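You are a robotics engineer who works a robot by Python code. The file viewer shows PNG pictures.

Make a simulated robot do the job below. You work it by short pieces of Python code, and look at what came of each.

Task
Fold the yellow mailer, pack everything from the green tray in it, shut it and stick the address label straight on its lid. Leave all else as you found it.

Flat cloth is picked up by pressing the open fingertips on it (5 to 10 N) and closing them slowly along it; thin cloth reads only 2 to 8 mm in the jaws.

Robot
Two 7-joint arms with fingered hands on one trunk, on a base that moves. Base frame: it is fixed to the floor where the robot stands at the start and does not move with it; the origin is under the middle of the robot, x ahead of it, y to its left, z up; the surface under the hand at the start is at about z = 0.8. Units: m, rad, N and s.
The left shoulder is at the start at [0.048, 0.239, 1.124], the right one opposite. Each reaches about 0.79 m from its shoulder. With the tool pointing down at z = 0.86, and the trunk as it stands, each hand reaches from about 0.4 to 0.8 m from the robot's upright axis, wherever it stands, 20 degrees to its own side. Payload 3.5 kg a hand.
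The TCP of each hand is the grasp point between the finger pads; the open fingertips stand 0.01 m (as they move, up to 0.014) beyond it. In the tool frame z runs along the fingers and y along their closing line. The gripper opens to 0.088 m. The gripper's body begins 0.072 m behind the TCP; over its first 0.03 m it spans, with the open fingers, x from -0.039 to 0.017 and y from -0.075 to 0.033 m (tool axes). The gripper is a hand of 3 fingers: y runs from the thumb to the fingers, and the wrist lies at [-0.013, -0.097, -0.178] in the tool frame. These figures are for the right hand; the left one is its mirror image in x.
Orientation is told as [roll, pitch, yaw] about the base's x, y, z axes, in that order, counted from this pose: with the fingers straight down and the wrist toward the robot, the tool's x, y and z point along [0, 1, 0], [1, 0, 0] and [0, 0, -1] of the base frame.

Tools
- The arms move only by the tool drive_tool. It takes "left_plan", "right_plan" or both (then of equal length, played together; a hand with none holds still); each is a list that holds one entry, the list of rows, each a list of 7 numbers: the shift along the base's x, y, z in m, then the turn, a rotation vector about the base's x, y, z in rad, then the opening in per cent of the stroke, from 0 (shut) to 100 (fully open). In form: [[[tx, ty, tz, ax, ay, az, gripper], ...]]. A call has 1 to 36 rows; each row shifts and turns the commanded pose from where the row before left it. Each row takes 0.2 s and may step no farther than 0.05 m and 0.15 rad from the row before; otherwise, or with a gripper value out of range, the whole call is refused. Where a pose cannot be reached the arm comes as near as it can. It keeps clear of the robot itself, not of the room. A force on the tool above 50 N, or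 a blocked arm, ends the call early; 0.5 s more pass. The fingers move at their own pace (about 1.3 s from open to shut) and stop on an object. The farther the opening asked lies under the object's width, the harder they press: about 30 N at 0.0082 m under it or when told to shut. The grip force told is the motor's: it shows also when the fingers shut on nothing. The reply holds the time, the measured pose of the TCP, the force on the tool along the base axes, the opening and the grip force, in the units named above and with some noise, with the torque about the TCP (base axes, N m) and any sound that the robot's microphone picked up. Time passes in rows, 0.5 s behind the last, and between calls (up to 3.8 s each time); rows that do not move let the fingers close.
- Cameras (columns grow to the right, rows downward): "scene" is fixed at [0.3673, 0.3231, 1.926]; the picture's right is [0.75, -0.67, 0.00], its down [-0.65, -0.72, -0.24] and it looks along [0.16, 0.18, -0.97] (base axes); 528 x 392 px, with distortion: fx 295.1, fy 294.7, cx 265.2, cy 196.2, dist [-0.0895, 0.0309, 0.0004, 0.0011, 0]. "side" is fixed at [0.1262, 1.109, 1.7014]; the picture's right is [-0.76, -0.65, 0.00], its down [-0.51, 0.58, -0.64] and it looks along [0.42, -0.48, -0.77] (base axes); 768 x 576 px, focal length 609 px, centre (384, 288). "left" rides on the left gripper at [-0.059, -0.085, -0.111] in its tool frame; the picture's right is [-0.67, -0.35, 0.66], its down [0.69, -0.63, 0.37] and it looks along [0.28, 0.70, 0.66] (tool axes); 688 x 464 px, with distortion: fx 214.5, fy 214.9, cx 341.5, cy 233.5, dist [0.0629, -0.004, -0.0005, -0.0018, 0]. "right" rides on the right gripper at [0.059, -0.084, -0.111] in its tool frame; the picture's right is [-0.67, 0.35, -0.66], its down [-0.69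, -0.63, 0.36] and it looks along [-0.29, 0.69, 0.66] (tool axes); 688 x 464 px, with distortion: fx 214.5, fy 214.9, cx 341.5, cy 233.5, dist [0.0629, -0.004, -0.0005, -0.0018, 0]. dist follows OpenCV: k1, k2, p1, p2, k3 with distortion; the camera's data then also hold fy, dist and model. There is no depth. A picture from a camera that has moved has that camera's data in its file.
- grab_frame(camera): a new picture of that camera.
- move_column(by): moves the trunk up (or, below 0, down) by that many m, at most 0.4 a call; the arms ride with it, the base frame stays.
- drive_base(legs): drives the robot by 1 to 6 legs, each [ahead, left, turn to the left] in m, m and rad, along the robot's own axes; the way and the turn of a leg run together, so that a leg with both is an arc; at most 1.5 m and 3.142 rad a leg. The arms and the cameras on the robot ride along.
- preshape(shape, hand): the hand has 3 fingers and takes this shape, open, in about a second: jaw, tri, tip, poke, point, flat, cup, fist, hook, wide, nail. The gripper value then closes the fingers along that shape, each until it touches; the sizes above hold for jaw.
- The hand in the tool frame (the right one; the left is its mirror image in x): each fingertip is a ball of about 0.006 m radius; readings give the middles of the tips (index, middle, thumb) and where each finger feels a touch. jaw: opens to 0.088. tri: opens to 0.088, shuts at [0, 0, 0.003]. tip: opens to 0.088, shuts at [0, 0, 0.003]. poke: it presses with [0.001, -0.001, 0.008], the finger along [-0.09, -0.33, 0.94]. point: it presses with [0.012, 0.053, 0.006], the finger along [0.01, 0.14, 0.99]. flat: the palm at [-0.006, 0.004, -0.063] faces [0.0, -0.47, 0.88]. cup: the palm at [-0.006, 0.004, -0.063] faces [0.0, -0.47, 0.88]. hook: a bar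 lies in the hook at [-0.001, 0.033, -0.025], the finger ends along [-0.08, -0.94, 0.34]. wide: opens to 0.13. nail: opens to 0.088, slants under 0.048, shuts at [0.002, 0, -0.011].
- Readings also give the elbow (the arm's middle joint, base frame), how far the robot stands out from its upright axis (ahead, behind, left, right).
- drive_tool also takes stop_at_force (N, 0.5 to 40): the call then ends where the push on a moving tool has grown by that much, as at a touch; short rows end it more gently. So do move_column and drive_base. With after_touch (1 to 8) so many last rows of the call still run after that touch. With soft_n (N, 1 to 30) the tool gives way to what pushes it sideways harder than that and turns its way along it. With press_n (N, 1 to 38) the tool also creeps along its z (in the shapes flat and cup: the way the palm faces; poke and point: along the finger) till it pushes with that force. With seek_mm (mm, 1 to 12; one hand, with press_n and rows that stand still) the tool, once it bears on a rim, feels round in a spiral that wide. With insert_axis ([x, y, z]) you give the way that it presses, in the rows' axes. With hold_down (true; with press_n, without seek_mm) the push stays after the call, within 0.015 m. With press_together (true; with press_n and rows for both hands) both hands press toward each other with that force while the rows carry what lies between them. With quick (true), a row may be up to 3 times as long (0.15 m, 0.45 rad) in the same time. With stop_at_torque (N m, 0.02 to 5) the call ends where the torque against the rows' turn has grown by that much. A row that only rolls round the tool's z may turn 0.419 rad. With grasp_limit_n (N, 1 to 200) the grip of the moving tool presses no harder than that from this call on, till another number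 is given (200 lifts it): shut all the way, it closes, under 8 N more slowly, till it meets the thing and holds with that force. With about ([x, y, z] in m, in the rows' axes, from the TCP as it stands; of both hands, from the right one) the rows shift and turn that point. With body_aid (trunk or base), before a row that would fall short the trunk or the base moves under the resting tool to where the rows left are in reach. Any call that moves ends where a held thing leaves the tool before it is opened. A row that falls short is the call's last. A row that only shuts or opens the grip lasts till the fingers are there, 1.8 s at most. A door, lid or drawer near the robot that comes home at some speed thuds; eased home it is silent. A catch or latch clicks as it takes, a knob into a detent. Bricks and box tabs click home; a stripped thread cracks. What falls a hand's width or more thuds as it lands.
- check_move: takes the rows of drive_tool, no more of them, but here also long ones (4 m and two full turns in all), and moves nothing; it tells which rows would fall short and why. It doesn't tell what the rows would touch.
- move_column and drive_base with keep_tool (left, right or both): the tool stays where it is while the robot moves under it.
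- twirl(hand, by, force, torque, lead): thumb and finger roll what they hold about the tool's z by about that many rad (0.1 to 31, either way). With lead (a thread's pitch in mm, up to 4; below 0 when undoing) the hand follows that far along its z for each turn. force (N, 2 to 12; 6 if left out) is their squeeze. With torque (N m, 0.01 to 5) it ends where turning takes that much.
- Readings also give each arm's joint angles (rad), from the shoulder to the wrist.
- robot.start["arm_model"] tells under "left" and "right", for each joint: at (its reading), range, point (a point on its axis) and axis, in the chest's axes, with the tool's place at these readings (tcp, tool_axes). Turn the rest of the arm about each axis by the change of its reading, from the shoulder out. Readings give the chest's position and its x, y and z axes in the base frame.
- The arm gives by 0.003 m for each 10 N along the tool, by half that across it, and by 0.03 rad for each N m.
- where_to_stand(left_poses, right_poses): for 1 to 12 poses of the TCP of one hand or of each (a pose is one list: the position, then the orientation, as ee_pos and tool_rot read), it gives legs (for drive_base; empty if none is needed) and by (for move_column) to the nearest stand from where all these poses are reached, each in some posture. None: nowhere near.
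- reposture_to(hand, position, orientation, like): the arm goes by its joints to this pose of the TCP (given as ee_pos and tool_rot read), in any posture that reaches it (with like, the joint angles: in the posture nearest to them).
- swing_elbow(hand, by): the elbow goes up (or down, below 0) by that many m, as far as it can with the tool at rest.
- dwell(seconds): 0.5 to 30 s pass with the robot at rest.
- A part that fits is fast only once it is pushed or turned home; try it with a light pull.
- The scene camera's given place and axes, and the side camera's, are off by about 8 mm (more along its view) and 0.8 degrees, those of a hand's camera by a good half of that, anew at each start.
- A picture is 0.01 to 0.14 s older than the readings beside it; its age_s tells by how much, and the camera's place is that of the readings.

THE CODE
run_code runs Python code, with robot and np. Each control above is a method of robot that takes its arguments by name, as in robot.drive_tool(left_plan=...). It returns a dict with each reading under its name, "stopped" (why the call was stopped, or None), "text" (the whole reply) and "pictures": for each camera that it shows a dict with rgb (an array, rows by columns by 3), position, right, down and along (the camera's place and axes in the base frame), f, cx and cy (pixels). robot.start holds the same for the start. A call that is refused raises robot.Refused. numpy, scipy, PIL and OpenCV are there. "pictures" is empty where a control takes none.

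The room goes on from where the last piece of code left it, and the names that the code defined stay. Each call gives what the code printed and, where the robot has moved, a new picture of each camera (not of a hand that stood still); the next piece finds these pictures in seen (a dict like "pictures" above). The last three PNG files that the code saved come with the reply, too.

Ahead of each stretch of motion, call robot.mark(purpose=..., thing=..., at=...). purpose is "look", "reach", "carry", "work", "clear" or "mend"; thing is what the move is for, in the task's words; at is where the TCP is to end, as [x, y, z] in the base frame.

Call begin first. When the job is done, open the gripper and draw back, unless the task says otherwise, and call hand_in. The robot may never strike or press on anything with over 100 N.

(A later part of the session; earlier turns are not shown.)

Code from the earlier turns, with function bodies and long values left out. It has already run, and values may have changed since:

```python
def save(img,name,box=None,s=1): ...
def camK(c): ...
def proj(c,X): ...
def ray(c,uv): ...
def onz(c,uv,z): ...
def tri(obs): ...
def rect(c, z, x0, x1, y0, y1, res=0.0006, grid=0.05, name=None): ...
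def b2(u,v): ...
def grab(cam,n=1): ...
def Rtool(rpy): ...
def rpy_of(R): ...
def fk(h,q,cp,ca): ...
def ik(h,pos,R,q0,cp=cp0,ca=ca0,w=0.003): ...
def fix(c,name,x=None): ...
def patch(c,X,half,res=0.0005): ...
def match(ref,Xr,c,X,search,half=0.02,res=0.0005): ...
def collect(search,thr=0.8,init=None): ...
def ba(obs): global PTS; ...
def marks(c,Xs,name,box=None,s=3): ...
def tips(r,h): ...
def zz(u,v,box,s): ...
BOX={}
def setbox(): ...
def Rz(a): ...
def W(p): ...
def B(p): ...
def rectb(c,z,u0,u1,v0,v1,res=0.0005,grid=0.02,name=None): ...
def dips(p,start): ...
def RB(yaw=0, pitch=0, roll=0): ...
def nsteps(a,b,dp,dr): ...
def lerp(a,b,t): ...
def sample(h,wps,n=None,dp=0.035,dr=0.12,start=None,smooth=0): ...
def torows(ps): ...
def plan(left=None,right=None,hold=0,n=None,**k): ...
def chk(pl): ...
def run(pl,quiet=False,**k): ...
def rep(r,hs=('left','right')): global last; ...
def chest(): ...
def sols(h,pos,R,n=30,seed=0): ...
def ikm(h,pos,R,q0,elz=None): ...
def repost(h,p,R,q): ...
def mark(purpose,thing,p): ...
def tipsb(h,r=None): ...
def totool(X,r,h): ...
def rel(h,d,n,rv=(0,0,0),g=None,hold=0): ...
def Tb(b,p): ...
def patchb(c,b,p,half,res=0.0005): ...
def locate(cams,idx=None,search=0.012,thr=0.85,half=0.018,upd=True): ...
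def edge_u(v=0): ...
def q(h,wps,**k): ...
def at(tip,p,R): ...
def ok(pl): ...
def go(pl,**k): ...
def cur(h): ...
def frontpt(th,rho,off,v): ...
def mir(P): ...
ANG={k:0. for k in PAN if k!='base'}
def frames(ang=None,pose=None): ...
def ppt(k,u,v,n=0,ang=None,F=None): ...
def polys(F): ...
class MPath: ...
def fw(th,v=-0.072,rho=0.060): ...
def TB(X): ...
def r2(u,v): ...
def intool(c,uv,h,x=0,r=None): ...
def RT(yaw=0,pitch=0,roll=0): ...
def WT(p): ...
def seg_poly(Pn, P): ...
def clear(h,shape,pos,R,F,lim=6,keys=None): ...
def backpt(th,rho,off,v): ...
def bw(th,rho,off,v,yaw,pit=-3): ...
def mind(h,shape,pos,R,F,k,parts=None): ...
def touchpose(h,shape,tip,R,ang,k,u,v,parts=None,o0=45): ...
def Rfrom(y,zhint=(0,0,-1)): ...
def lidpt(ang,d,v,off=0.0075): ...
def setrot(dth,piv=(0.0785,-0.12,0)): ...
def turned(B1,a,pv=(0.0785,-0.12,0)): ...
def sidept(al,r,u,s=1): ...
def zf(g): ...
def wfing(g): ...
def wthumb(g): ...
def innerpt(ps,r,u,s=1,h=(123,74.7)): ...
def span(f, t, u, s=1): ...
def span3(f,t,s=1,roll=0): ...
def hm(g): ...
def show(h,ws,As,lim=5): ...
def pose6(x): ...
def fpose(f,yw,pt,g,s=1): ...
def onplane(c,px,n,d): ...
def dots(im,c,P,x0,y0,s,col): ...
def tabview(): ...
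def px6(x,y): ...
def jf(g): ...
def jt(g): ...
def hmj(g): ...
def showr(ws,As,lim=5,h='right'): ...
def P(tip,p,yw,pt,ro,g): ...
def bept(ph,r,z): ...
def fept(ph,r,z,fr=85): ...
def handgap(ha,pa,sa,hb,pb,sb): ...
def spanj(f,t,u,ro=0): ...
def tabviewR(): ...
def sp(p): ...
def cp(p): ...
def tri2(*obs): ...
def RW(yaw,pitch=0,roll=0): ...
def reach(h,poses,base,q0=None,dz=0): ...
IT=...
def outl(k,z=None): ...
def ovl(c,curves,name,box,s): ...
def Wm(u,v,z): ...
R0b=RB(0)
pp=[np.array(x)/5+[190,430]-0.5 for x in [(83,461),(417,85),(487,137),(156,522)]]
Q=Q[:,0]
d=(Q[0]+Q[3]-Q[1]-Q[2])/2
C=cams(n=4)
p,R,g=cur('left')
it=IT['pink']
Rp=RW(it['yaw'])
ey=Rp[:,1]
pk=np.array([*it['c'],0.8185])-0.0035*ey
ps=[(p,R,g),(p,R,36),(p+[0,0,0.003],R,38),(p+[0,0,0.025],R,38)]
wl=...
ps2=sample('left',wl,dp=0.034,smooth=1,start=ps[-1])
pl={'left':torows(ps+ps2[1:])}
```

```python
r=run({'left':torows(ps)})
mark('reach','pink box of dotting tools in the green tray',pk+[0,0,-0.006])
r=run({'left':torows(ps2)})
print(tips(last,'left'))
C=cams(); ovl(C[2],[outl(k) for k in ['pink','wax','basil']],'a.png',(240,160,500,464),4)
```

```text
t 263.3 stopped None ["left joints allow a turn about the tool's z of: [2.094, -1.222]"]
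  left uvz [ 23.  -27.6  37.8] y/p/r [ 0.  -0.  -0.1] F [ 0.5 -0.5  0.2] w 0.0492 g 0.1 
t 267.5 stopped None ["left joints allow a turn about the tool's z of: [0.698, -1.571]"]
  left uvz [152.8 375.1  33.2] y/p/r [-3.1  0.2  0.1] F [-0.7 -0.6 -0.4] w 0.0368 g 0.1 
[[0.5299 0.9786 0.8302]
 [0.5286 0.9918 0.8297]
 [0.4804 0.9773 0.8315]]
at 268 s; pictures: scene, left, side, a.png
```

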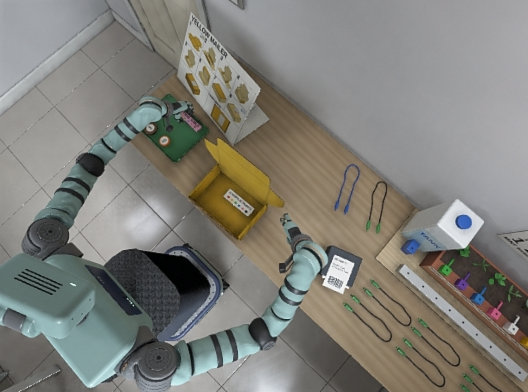

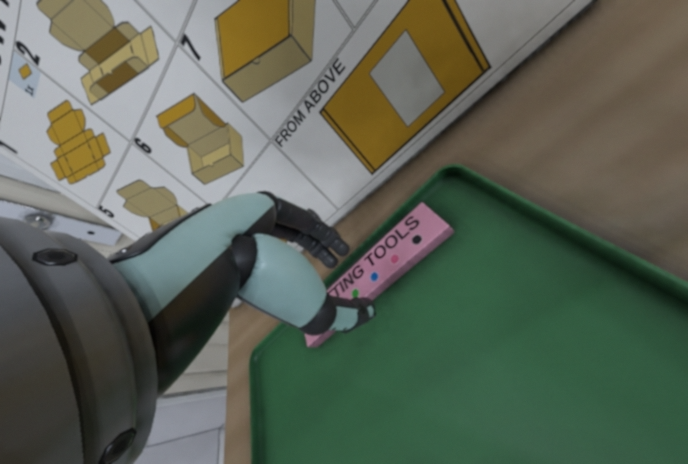

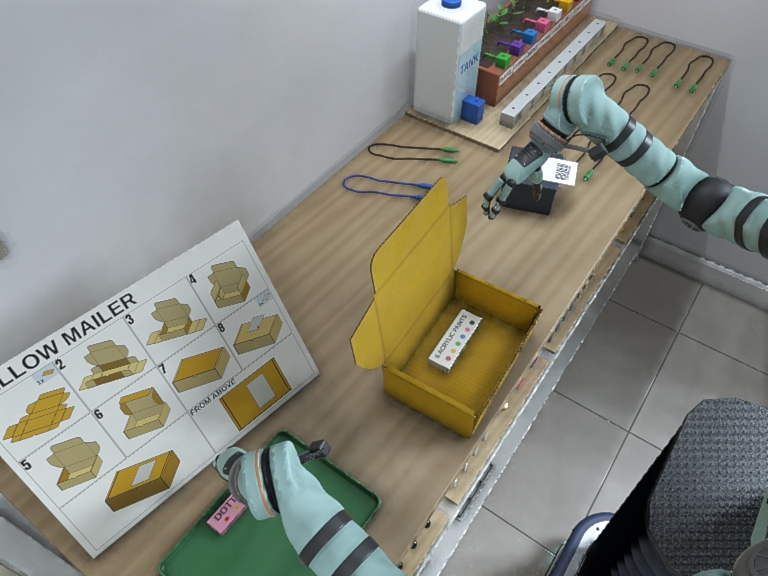

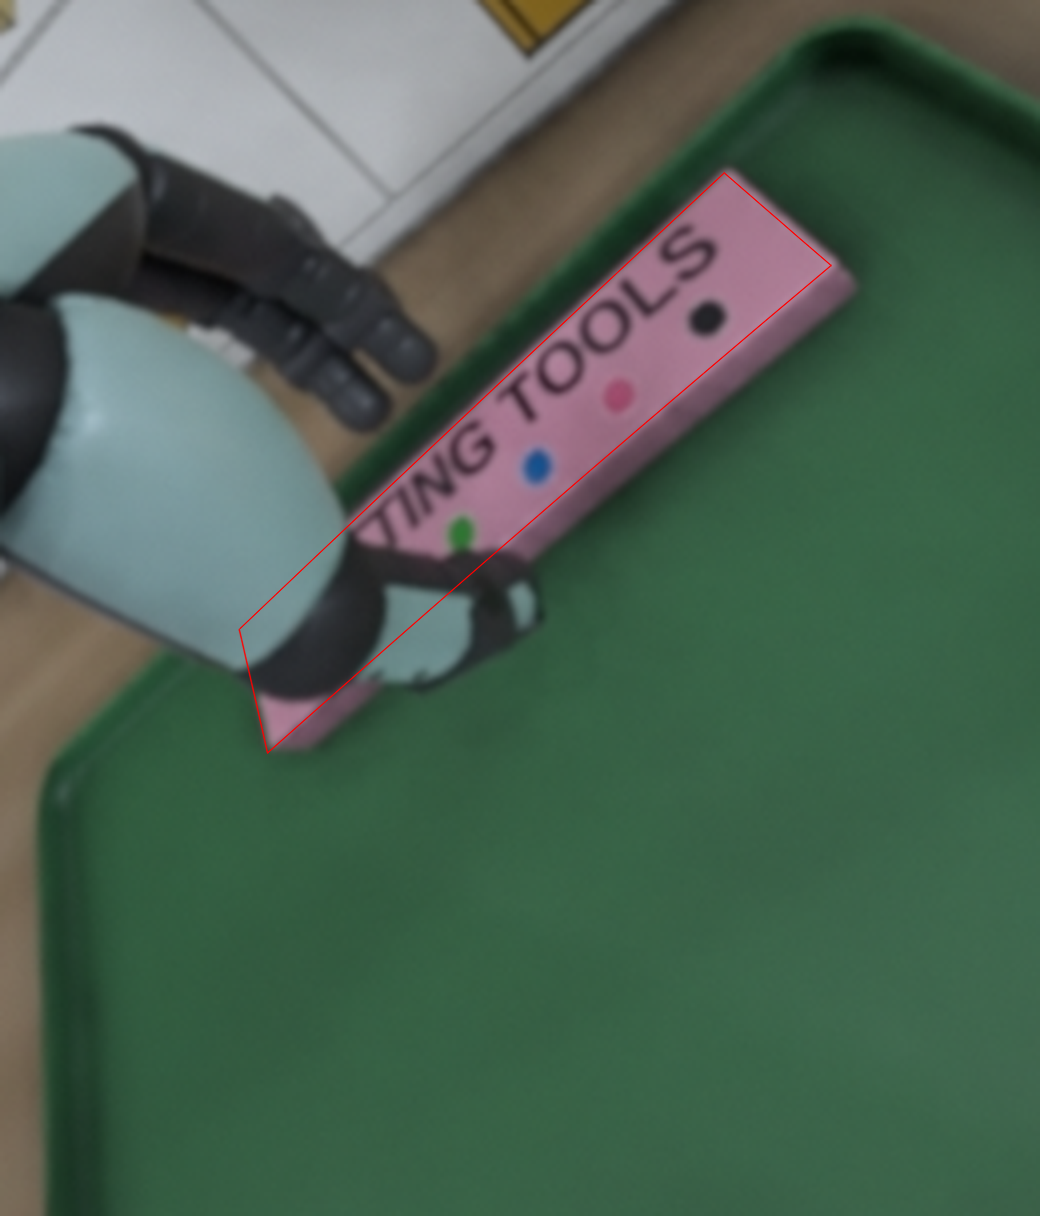

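```python
p,R,g=cur('left')
a=p+[0,0,-0.0145]-0.0005*ey; b=a+[0,0,-0.006]-0.005*ey
r=go(plan(left=[(a,Rp,27),(b,Rp,27)],dp=0.005),stop_at_force=4)
print(tips(last,'left'))
if not r['stopped']:
    r=run({'left':[[0,0,0,0,0,0,5]]},grasp_limit_n=12)
    print(tips(last,'left'))
C=cams(); save(C[2]['rgb'],'left.png',box=(240,160,500,400),s=3)
```

```text
t 271.3 stopped None ["left joints allow a turn about the tool's z of: [0.698, -1.571]"]
  left uvz [146.9 375.1  14.1] y/p/r [-2.9  0.  -0.3] F [-0.1  0.2  1. ] w 0.0368 g 0.0 [('left_touch', [None, None, [-0.0025, -0.0275, 0.0098]])]
[[0.5241 0.9778 0.8112]
 [0.5228 0.991  0.8107]
 [0.4746 0.9763 0.8123]]
t 272.0 stopped None ["left joints allow a turn about the tool's z of: [0.698, -1.571]"]
  left uvz [147.3 373.9  14.8] y/p/r [-3.1 -0.1 -0.3] F [-0.1  0.2  1.3] w 0.0159 g 11.8 [('left_touch', [[-0.0053, 0.012, 0.0035], [0.0093, 0.0121, 0.0051], [-0.0007, -0.0163, 0.0043]])]
[[0.5163 0.9745 0.8106]
 [0.5149 0.9891 0.8107]
 [0.479  0.9765 0.8109]]
at 272 s; pictures: scene, left, side, left.png
```

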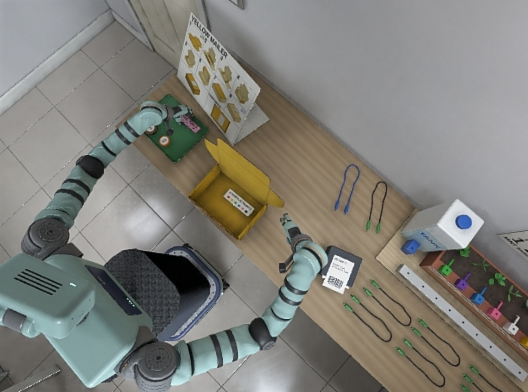

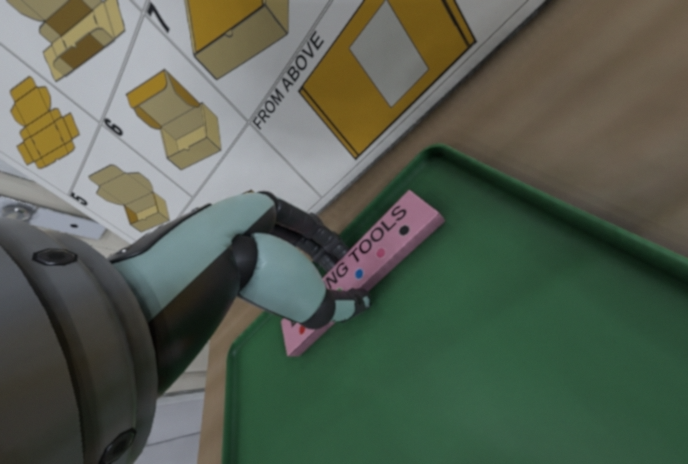

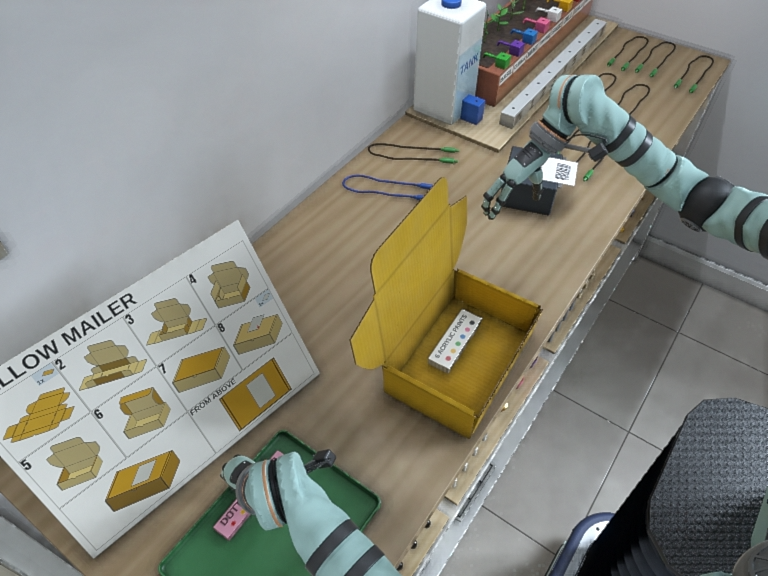

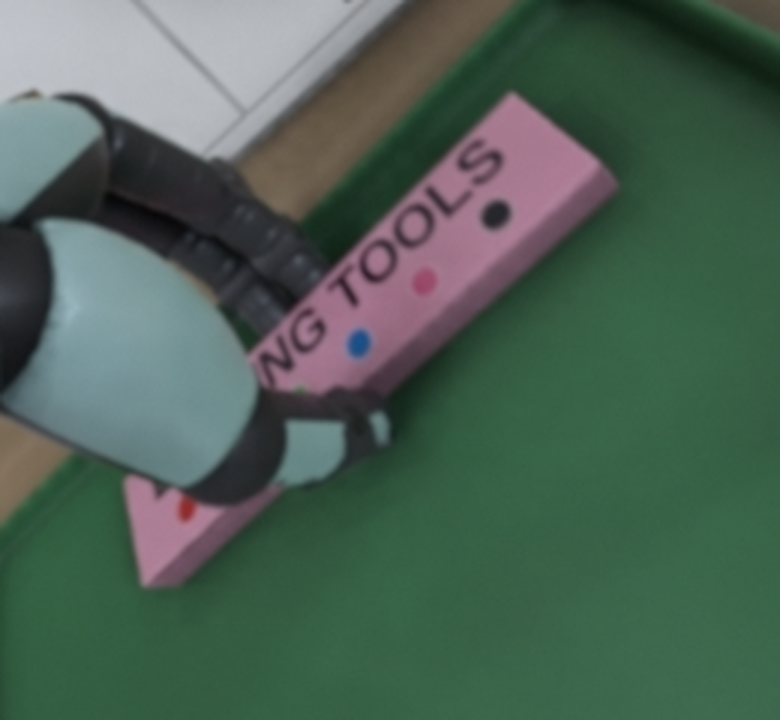

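```python
p,R,g=cur('left')
wl=[(p+[-0.004,0,0.03],R,g),(Wm(50,285,92),R0b,g),(Wm(-5,200,110),R0b,g),(Wm(-22,20,110),R0b,g),(Wm(-28,-24,85),R0b,g),(Wm(-28,-24,22),R0b,g)]
ps=sample('left',wl,dp=0.03,smooth=1)
for x in ps:
    print((B(x[0])*1000).round(),clear('left',hm(25),x[0],x[1],frames(ANG),10))
show('left',[(Wm(-28,-24,12),R0b,25)],[{}],12)
pl={'left':torows(ps)}; print(ok(pl))
```

```text
[147. 374.  15.] ['idx2-table 6', 'mid2-table 6', 'th-table 6']
[139. 370.  40.] []
[123. 355.  55.] []
[103. 336.  65.] []
[ 83. 317.  75.] []
[ 63. 297.  85.] []
[ 45. 275.  93.] []
[ 28. 252.  99.] []
[ 12. 227. 104.] []
[ -0. 201. 108.] []
[ -7. 173. 110.] []
[-10. 144. 110.] []
[-13. 114. 110.] []
[-16.  84. 110.] []
[-19.  55. 110.] []
[-22.  26. 107.] []
[-25.  -0.  97.] []
[-27. -18.  78.] []
[-28. -24.  52.] []
[-28. -24.  22.] ['idx2-base 10+', 'mid2-base 10+', 'thenar-front 9+', 'th-base 10+']
[-28. -24.  12.] [-0.  0.  0.] 25 ['idx2-base -0+', 'idx2-table 4', 'mid2-base -0+', 'mid2-table 4', 'thenar-front 8+', 'th-base -0+', 'th-table 4']
True
at 274 s; pictures: scene, side
```

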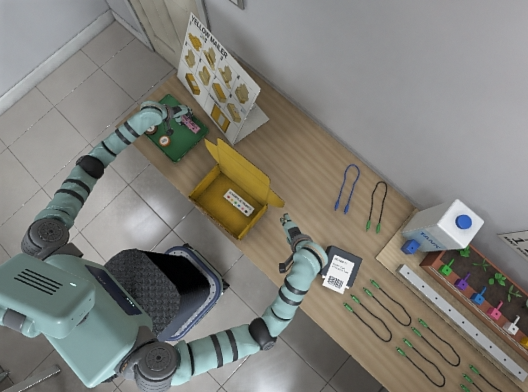

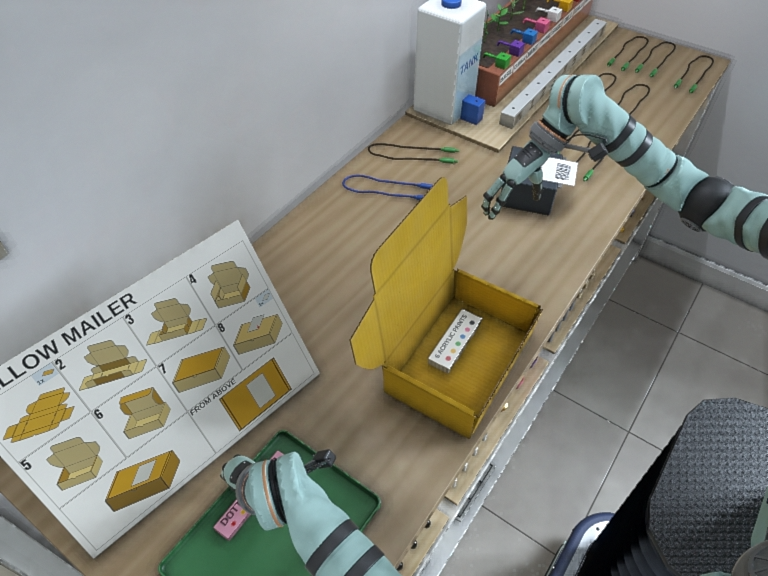

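```python
mark('carry','pink box of dotting tools into the yellow mailer',Wm(-28,-24,13))
r=run(pl)
if not r['stopped']:
    r=run(rel('left',[0,0,-0.0105],4),stop_at_force=2.5)
C=cams(n=3); save(C[2]['rgb'],'left.png',s=1.5)
# tins: fit from the scene picture and the earlier hand pictures
rect(C[1],0.816,0.32,0.42,0.93,1.11,res=0.0002,grid=0.01,name='a.png')
rect(C[0],0.8135,0.32,0.42,0.93,1.03,res=0.0002,grid=0.01,name='b.png');
```

```text
t 279.3 stopped None ["left joints allow a turn about the tool's z of: [2.793, -0.873]"]
  left uvz [-27.2 -21.5  20.8] y/p/r [-0.2  0.1  0.1] F [ 0.8 -0.3 -0.5] w 0.0231 g 11.5 [('left_touch', [[-0.0052, 0.013, 0.0027], [0.0096, 0.0128, 0.0032], [0.0011, -0.0157, 0.0024]])]
t 280.4 stopped stopped in row 3 (left hand): the force on the tool changed by as much as was asked; the commanded pose now lies on the row's line, as far along as the tool got ["left joints allow a turn about the tool's z of: [2.793, -0.873]", "stopped in row 3 (left hand): the force on the tool changed by as much as was asked; the commanded pose now lies on the row's line, as far along as the tool got"]
  left uvz [-27.  -21.3  20.2] y/p/r [-0.2  0.1  0.1] F [-0.9  0.2  1.2] w 0.0227 g 12.2 [('left_touch', [[-0.0042, 0.0129, 0.0031], [0.0094, 0.0123, 0.0028], [0.0, -0.015, 0.0016]])]
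at 281 s; pictures: scene, left, side, left.png, a.png, b.png
```

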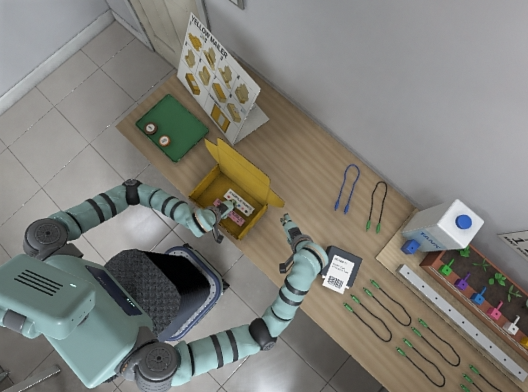

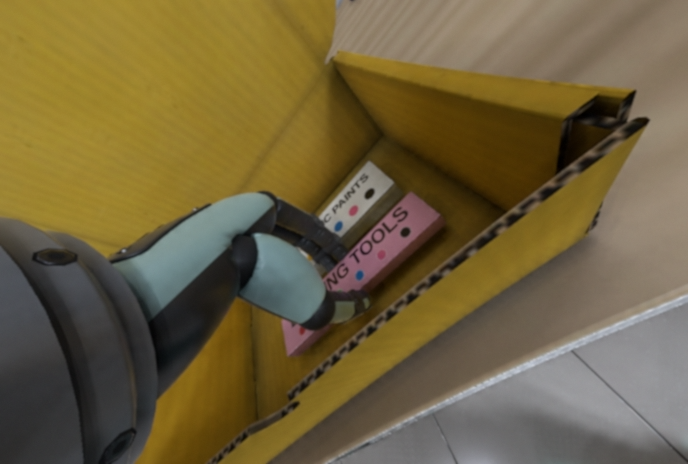

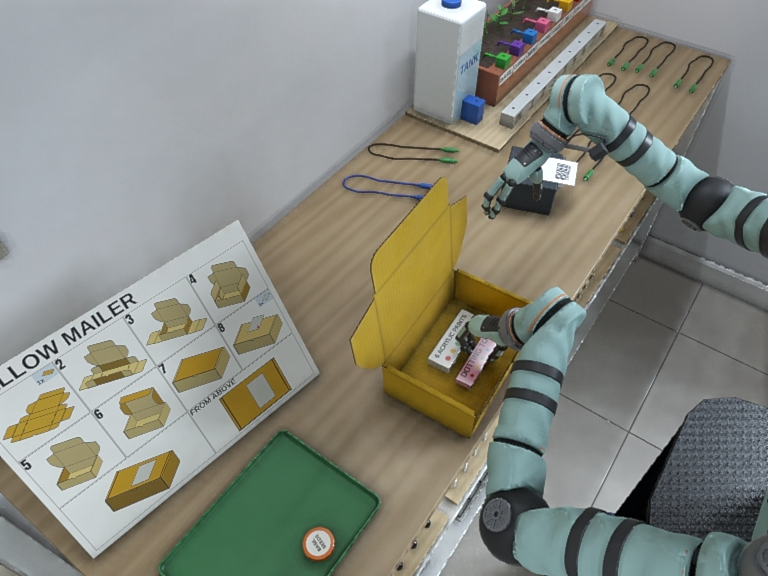

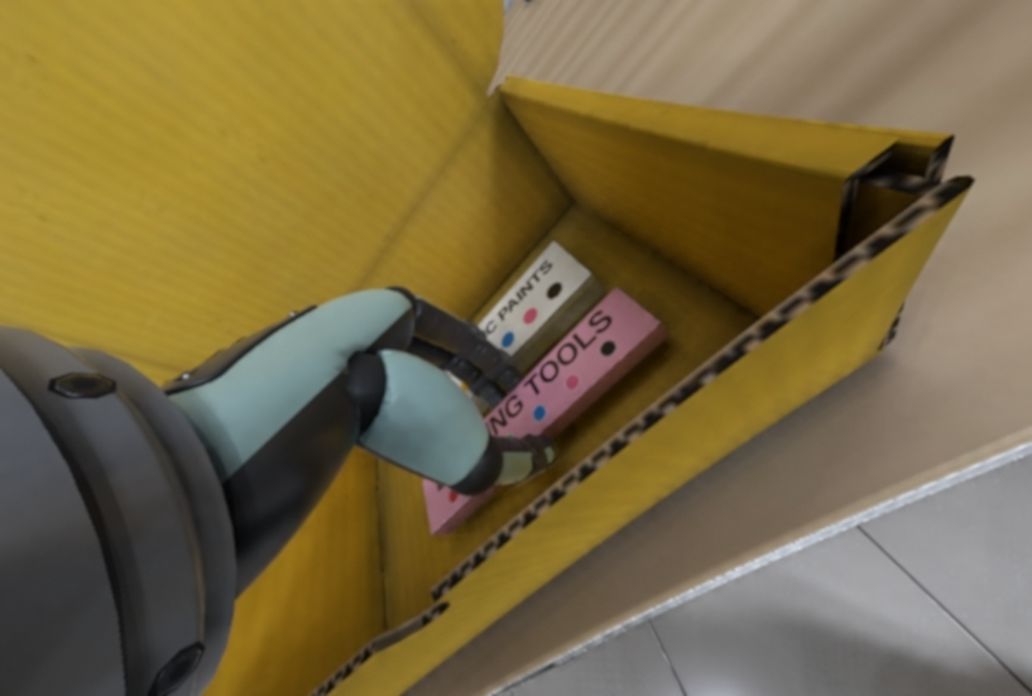

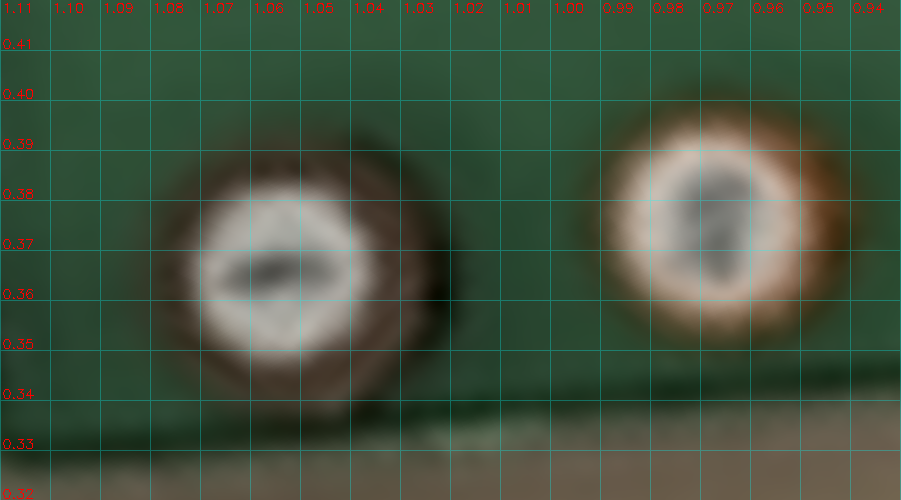

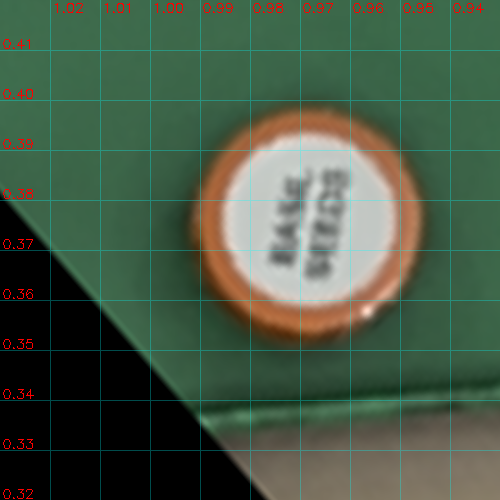

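```python
p,R,g=cur('left')
r=go(plan(left=[(Wm(-30.5,-21.5,19),R0b,g),(Wm(-30.5,-21.5,11.5),R0b,g)],dp=0.003),stop_at_force=4)
C=cams(n=2); save(C[2]['rgb'],'left.png',box=(200,100,560,420),s=2.5)
```

```text
t 284.5 stopped stopped in row 4 (left hand): the force on the tool changed by as much as was asked; the commanded pose now lies on the row's line, as far along as the tool got ["left joints allow a turn about the tool's z of: [2.793, -0.873]", "stopped in row 4 (left hand): the force on the tool changed by as much as was asked; the commanded pose now lies on the row's line, as far along as the tool got"]
  left uvz [-31.2 -22.2  13.1] y/p/r [0.3 0.1 0.2] F [ 0.8  0.6 -0.2] w 0.0227 g 12.0 [('left_touch', [[-0.005, 0.0129, 0.0032], [0.0093, 0.0129, 0.0035], [0.0004, -0.0152, 0.0016]])]
at 285 s; pictures: scene, left, side, left.png
```

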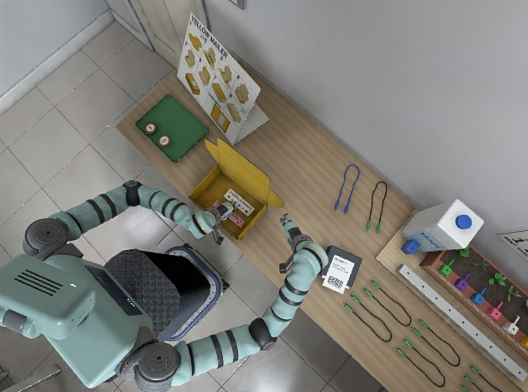

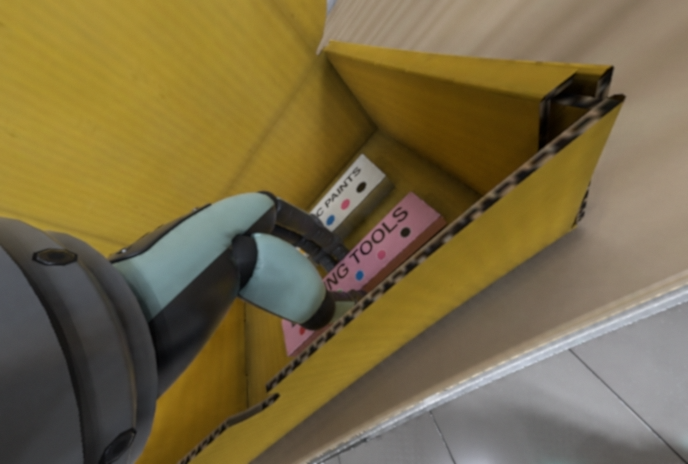

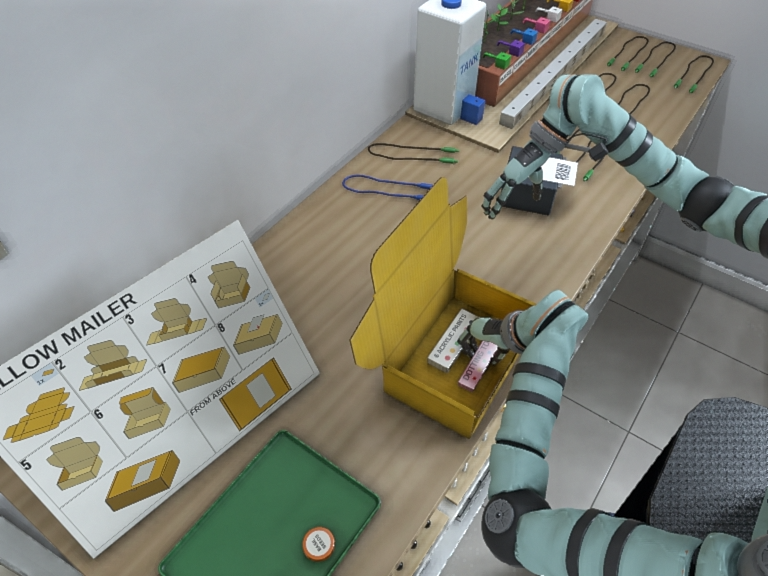

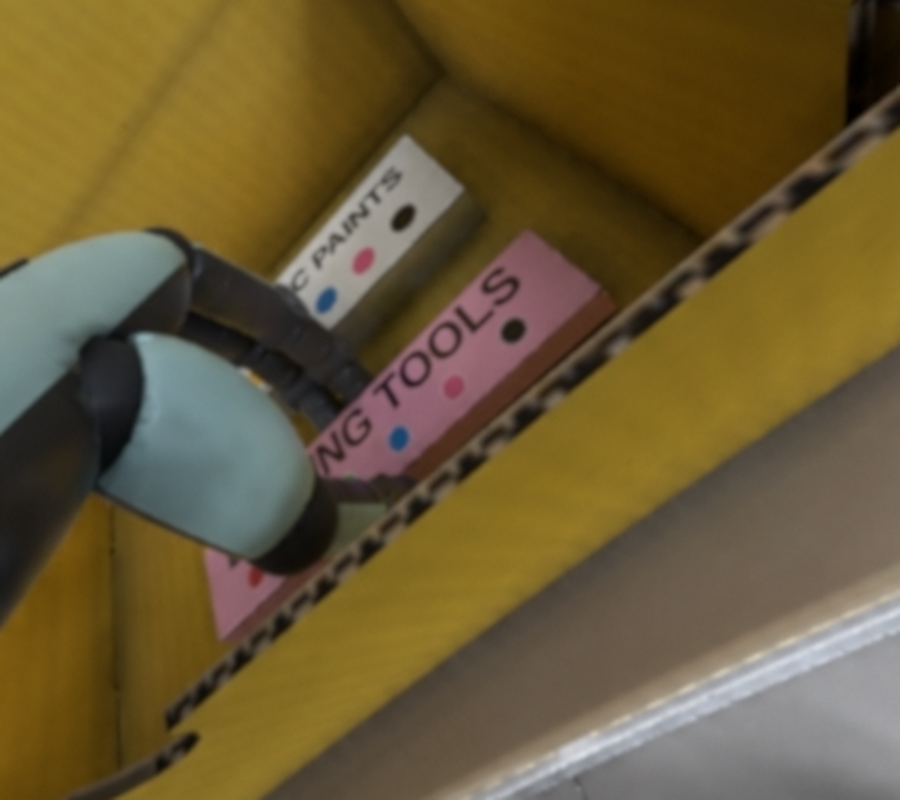

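```python
IT['wax'].update(c=(0.3655,1.053),top=0.818); IT['basil'].update(c=(0.376,0.9685),top=0.8135)
p,R,g=cur('left')
ps=[(p,R,g),(p,R,24),(p+[0,0,0.004],R,25),(p+[0.002,0,0.028],R,25)]
Rx=RW(-62); pk=np.array([*IT['wax']['c'],0.8145])
wl=[(Wm(-24,-8,75),R0b,30),(Wm(-20,55,100),RB(-10),38),(Wm(-10,185,102),RB(-30),48),(Wm(10,380,80),RB(-62),50),(pk+[0,-0.008,0.04],Rx,50),(pk+[0,0,0.024],Rx,50)]
ps2=sample('left',wl,dp=0.034,smooth=1,start=ps[-1])
bad=[clear('left',hm(x[2]),x[0],x[1],frames(ANG),8) for x in ps2]; print(bad)
assert ok({'left':torows(ps+ps2[1:])})
if not any(bad):
    mark('clear','pink box of dotting tools',ps[-1][0]); r=run({'left':torows(ps)})
    mark('reach','brown wax tin in the green tray',pk); r=run({'left':torows(ps2)})
    print(tips(last,'left'))
    C=cams(); ovl(C[2],[outl(k) for k in ['wax','basil']],'a.png',(240,160,500,464),4)
```

```text
[[], [], [], [], [], [], [], [], [], [], [], [], [], [], [], [], []]
t 288.7 stopped None ["left joints allow a turn about the tool's z of: [2.793, -0.698]"]
  left uvz [-30.3 -22.5  40.4] y/p/r [0.3 0.1 0.2] F [-1.1 -0.6 -0.7] w 0.0332 g 0.1 
t 292.9 stopped None ["left joints allow a turn about the tool's z of: [0.524, -2.967]"]
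  left uvz [ 24.8 469.8  38.1] y/p/r [-70.6   0.1  -0.1] F [ 0.1  0.3 -0.2] w 0.0657 g 0.0 
[[0.3773 1.0193 0.8357]
 [0.3908 1.0251 0.835 ]
 [0.3469 1.0881 0.8352]]
at 293 s; pictures: scene, left, side, a.png
```

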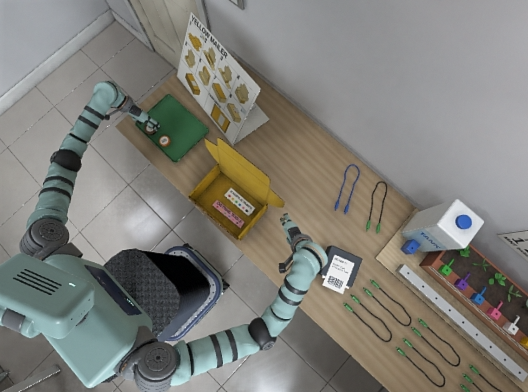

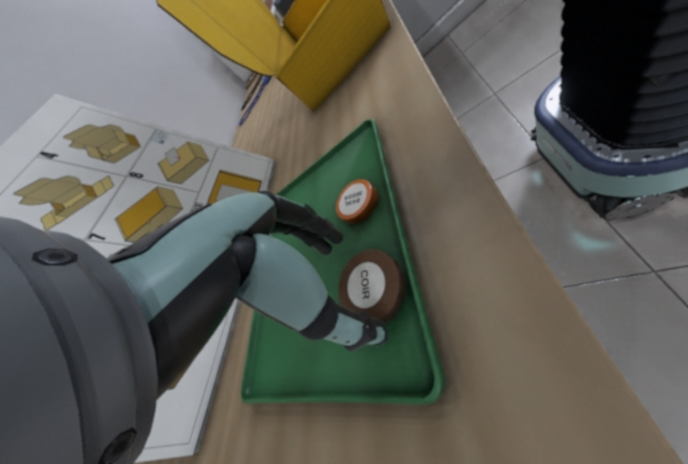

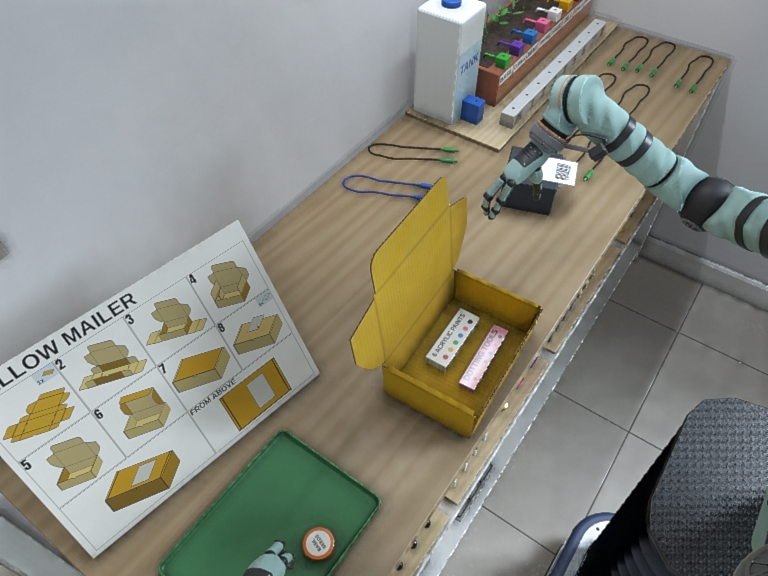

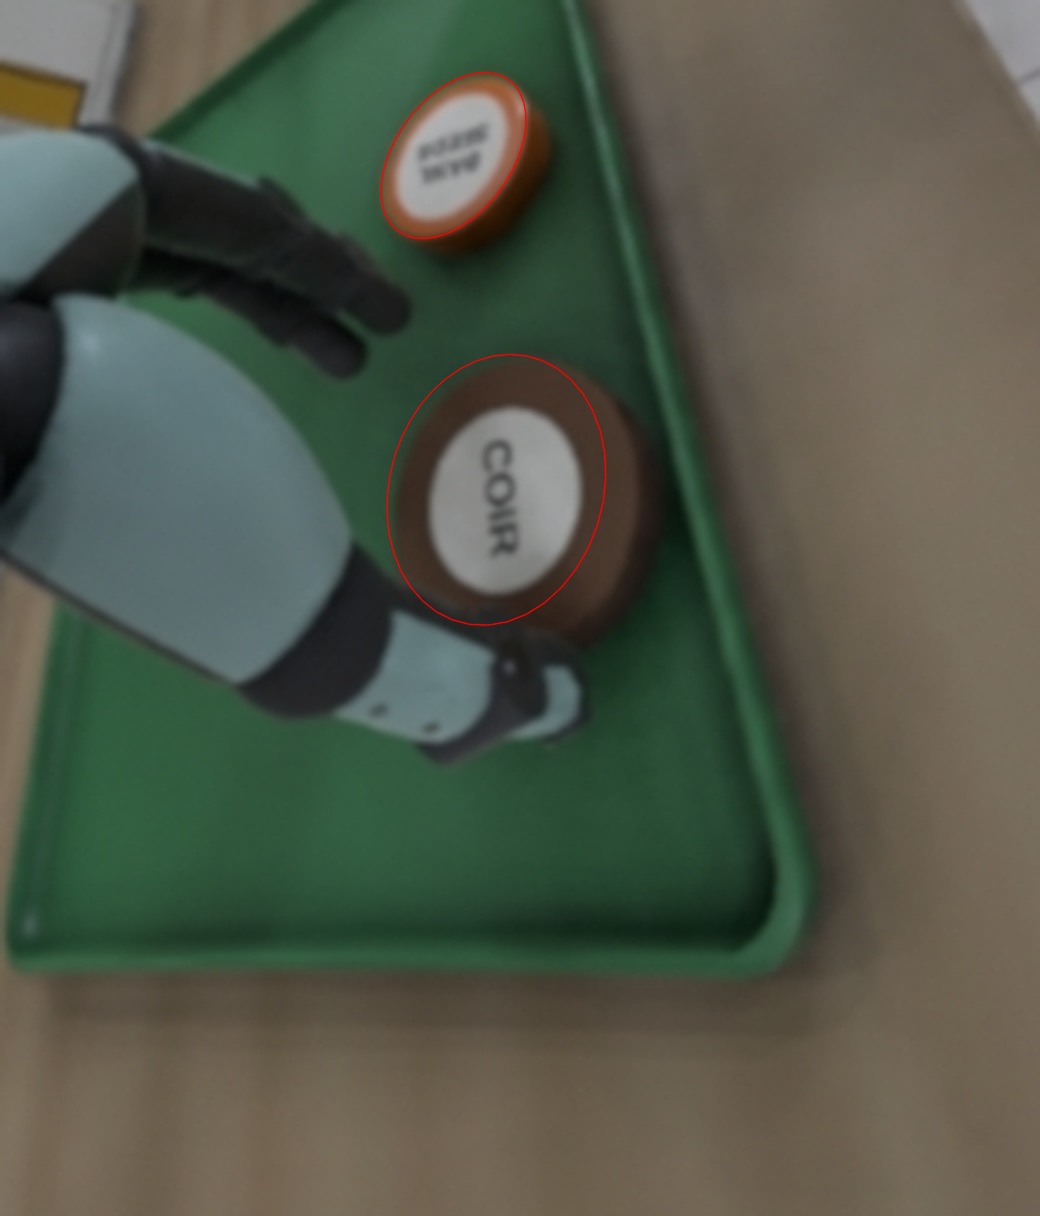

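```python
pk=np.array([0.3643,1.0535,0.8145])
mark('reach','brown coir disc in the green tray',pk)
r=go(plan(left=[(pk,Rx,50)],dp=0.006),stop_at_force=4)
print(tips(last,'left'))
if not r['stopped']:
    r=run({'left':[[0,0,0,0,0,0,22]]},grasp_limit_n=10)
    print(tips(last,'left'))
p,R,g=cur('left')
wl=[(p+[0,0,0.028],R,g),(Wm(20,380,85),RB(-58),g),(Wm(14,190,108),RB(-18),g),(Wm(20,105,108),RB(0),g),(Wm(24,76,88),R0b,g),(Wm(24,76,22),R0b,g)]
ps=sample('left',wl,dp=0.032,smooth=1)
for x in ps:
    print((B(x[0])*1000).round(),clear('left',hm(42),x[0],x[1],frames(ANG),12))
show('left',[(Wm(24,76,13),R0b,45)],[{}],14)
pl={'left':torows(ps)}; print(ok(pl))
```

```text
t 294.7 stopped None ["left joints allow a turn about the tool's z of: [0.349, -3.665]"]
  left uvz [ 25.3 467.1  14. ] y/p/r [-71.1  -0.1  -0.2] F [0.1 0.1 0.7] w 0.0657 g 0.0 
[[0.3779 1.0166 0.8117]
 [0.3914 1.0223 0.8109]
 [0.3481 1.0856 0.811 ]]
t 296.0 stopped None ["left joints allow a turn about the tool's z of: [0.349, -3.665]"]
  left uvz [ 24.4 466.   14.7] y/p/r [-71.1  -0.1  -0.2] F [-0.3  0.3 -0.5] w 0.0485 g 9.7 [('left_touch', [[-0.0038, 0.0257, 0.0043], [0.0081, 0.0262, 0.0042], [0.0005, -0.0285, 0.0036]])]
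[[0.3738 1.0216 0.8116]
 [0.386  1.0288 0.8117]
 [0.3503 1.0791 0.8116]]
[ 24. 466.  15.] ['idx2-table 6', 'mid2-table 6', 'th-table 6']
[ 24. 457.  40.] []
[ 23. 435.  58.] []
[ 21. 407.  72.] []
[ 20. 378.  83.] []
[ 19. 347.  89.] []
[ 18. 316.  93.] []
[ 17. 285.  96.] []
[ 16. 254. 100.] []
[ 15. 223. 104.] []
[ 15. 192. 107.] []
[ 16. 160. 108.] []
[ 18. 129. 107.] []
[ 21. 101. 100.] []
[23. 82. 82.] []
[24. 76. 53.] []
[24. 76. 22.] ['idx2-base 10+', 'mid1-back 10+', 'mid2-base 10+', 'mid2-back 11+', 'th-base 10+']
[24. 76. 13.] [-0.  0.  0.] 45 ['idx1-back 13+', 'idx2-base 1+', 'idx2-back 12+', 'idx2-table 5', 'mid1-back 9+', 'mid2-base 1+', 'mid2-back 10+', 'mid2-table 5', 'th-base 1+', 'th-table 5']
True
at 297 s; pictures: scene, left, side
```

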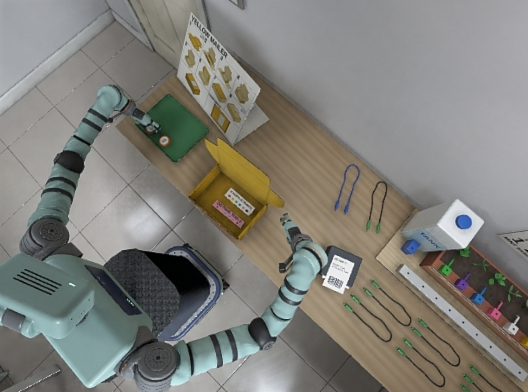

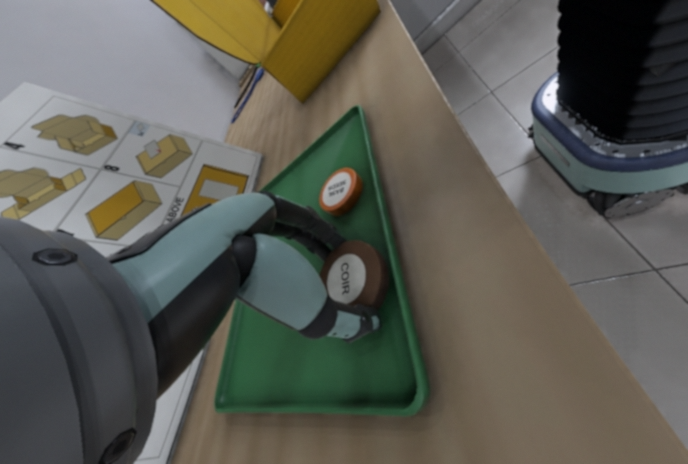

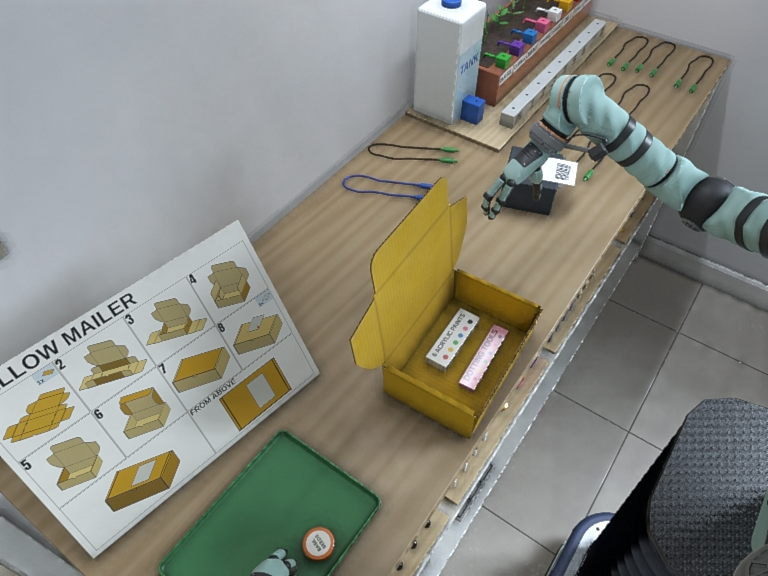

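```python
wl=[(p+[0,0,0.028],R,g),(Wm(20,380,85),RB(-58),g),(Wm(14,190,108),RB(-18),g),(Wm(22,105,108),RB(0),g),(Wm(26,80,90),R0b,g),(Wm(28,80,60),R0b,g),(Wm(28,80,21),R0b,g)]
ps=sample('left',wl,dp=0.03,smooth=1)
print([((B(x[0])*1000).round(),clear('left',hm(42),x[0],x[1],frames(ANG),10)) for x in ps[-5:]])
mark('carry','brown coir disc into the yellow mailer',Wm(28,80,13))
r=go({'left':torows(ps)})
if not r['stopped']:
    r=run(rel('left',[0,0,-0.0095],4),stop_at_force=3.5)
C=cams(n=2); save(C[2]['rgb'],'left.png',box=(160,100,560,420),s=2.5)
```

```text
[(array([ 20., 123., 106.]), []), (array([24., 98., 98.]), []), (array([26., 84., 78.]), []), (array([28., 80., 50.]), ['mid1-lid 9+']), (array([28., 80., 21.]), ['idx1-back 10+', 'idx2-base 9+', 'mid1-back 6+', 'mid2-base 9+', 'mid2-back 7+', 'th-base 9+'])]
t 301.7 stopped None ["left joints allow a turn about the tool's z of: [2.443, -1.396]"]
  left uvz [29.5 79.5 20.7] y/p/r [ 0.  -0.2  0.3] F [ 0.   0.1 -0.4] w 0.0494 g 10.2 [('left_touch', [[-0.0028, 0.0255, 0.0041], [0.0078, 0.0256, 0.0049], [0.0, -0.0271, 0.003]])]
t 303.3 stopped stopped in row 4 (left hand): the force on the tool changed by as much as was asked; the commanded pose now lies on the row's line, as far along as the tool got ["left joints allow a turn about the tool's z of: [2.443, -1.396]", "stopped in row 4 (left hand): the force on the tool changed by as much as was asked; the commanded pose now lies on the row's line, as far along as the tool got"]
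  left uvz [28.8 81.5 14.3] y/p/r [ 0.  -0.2  0.3] F [-0.4 -0.7  2.3] w 0.0489 g 10.6 [('left_touch', [[-0.0042, 0.0265, 0.0042], [0.0082, 0.0259, 0.0038], [0.0009, -0.0278, 0.0033]])]
at 304 s; pictures: scene, left, side, left.png
```

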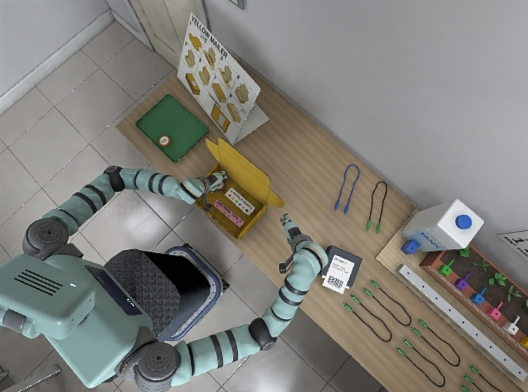

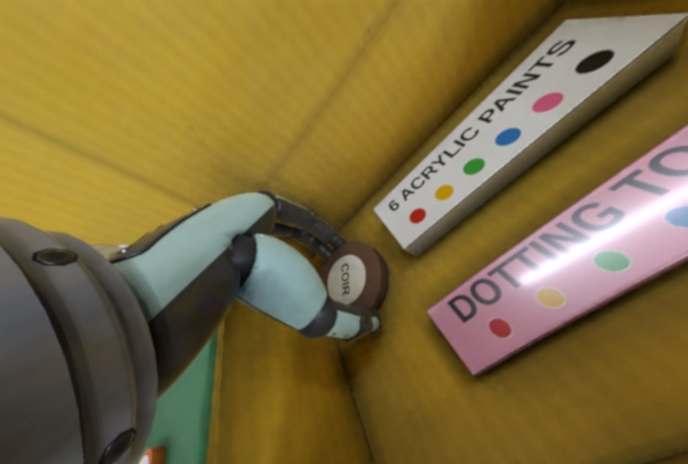

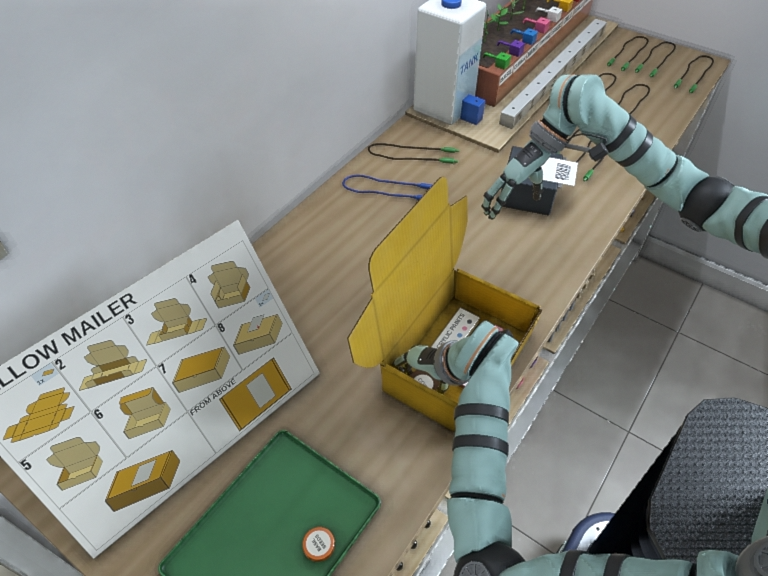

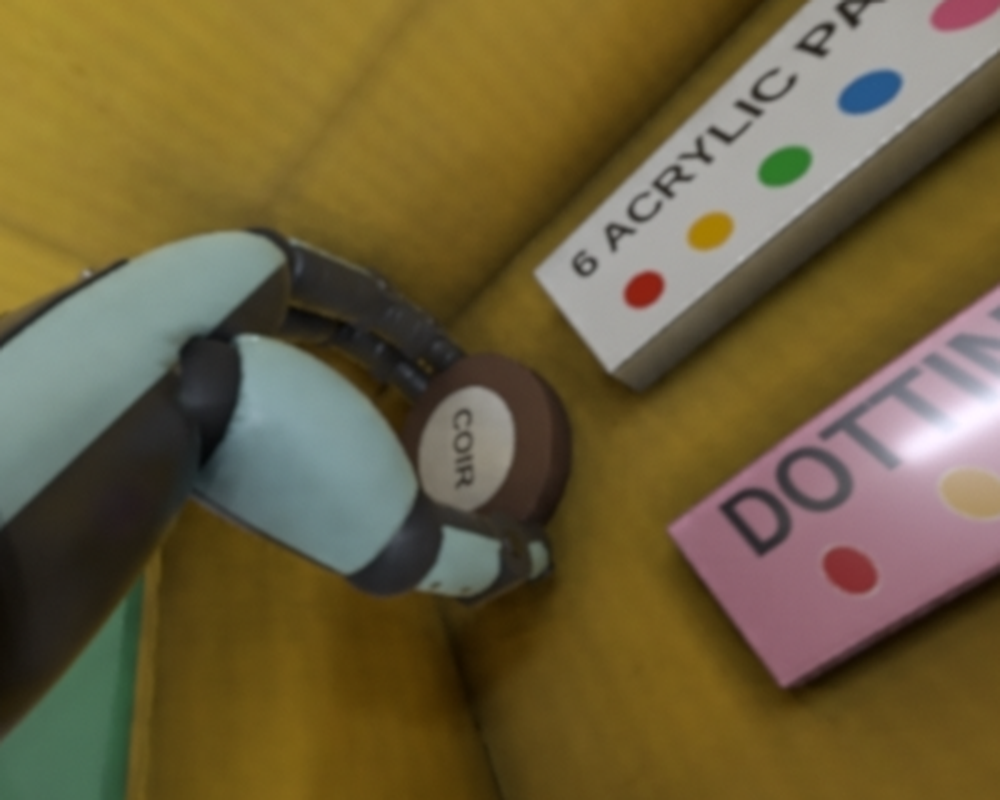

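```python
p,R,g=cur('left'); eu=Rz(BOX['th'])[:,0]
ps=[(p,R,g),(p-0.001*eu,R,43),(p-0.002*eu+[0,0,0.004],R,45),(p-0.005*eu+[0,0,0.028],R,45)]
Rx=RW(-45); pk=np.array([*IT['basil']['c'],0.8135])
wl=[(Wm(14,82,78),R0b,45),(Wm(10,110,100),RB(-8),45),(Wm(10,185,102),RB(-25),45),(Wm(18,310,72),RB(-48),45),(pk+[0,-0.006,0.036],Rx,45),(pk+[0,0,0.02],Rx,45)]
ps2=sample('left',wl,dp=0.034,smooth=1,start=ps[-1])
bad=[clear('left',hm(x[2]),x[0],x[1],frames(ANG),8) for x in ps2]; print(bad)
assert ok({'left':torows(ps+ps2[1:])})
if not any(bad):
    mark('clear','brown coir disc',ps[-1][0]); r=run({'left':torows(ps)})
    mark('reach','orange tin of basil seeds in the green tray',pk); r=run({'left':torows(ps2)})
    print(tips(last,'left'))
    C=cams(); ovl(C[2],[outl(k) for k in ['basil']],'a.png',(240,160,500,464),4)
    fit([C[0],C[1],C[3]],['front','back','lid','tuck','duL','duR'],rads=(0.008,0.005,0.003,0.003))
    rectb(C[0],0.016,-0.1,0.1,-0.14,0.14,res=0.0003,grid=0.01,name='b.png')
```

```text
[[], [], ['mid2-sL 7-', 'mid2-iL 7-', 'th-sL 8-', 'th-iL 8-'], [], [], [], [], [], [], [], [], [], []]
at 306 s; pictures: scene, side
```

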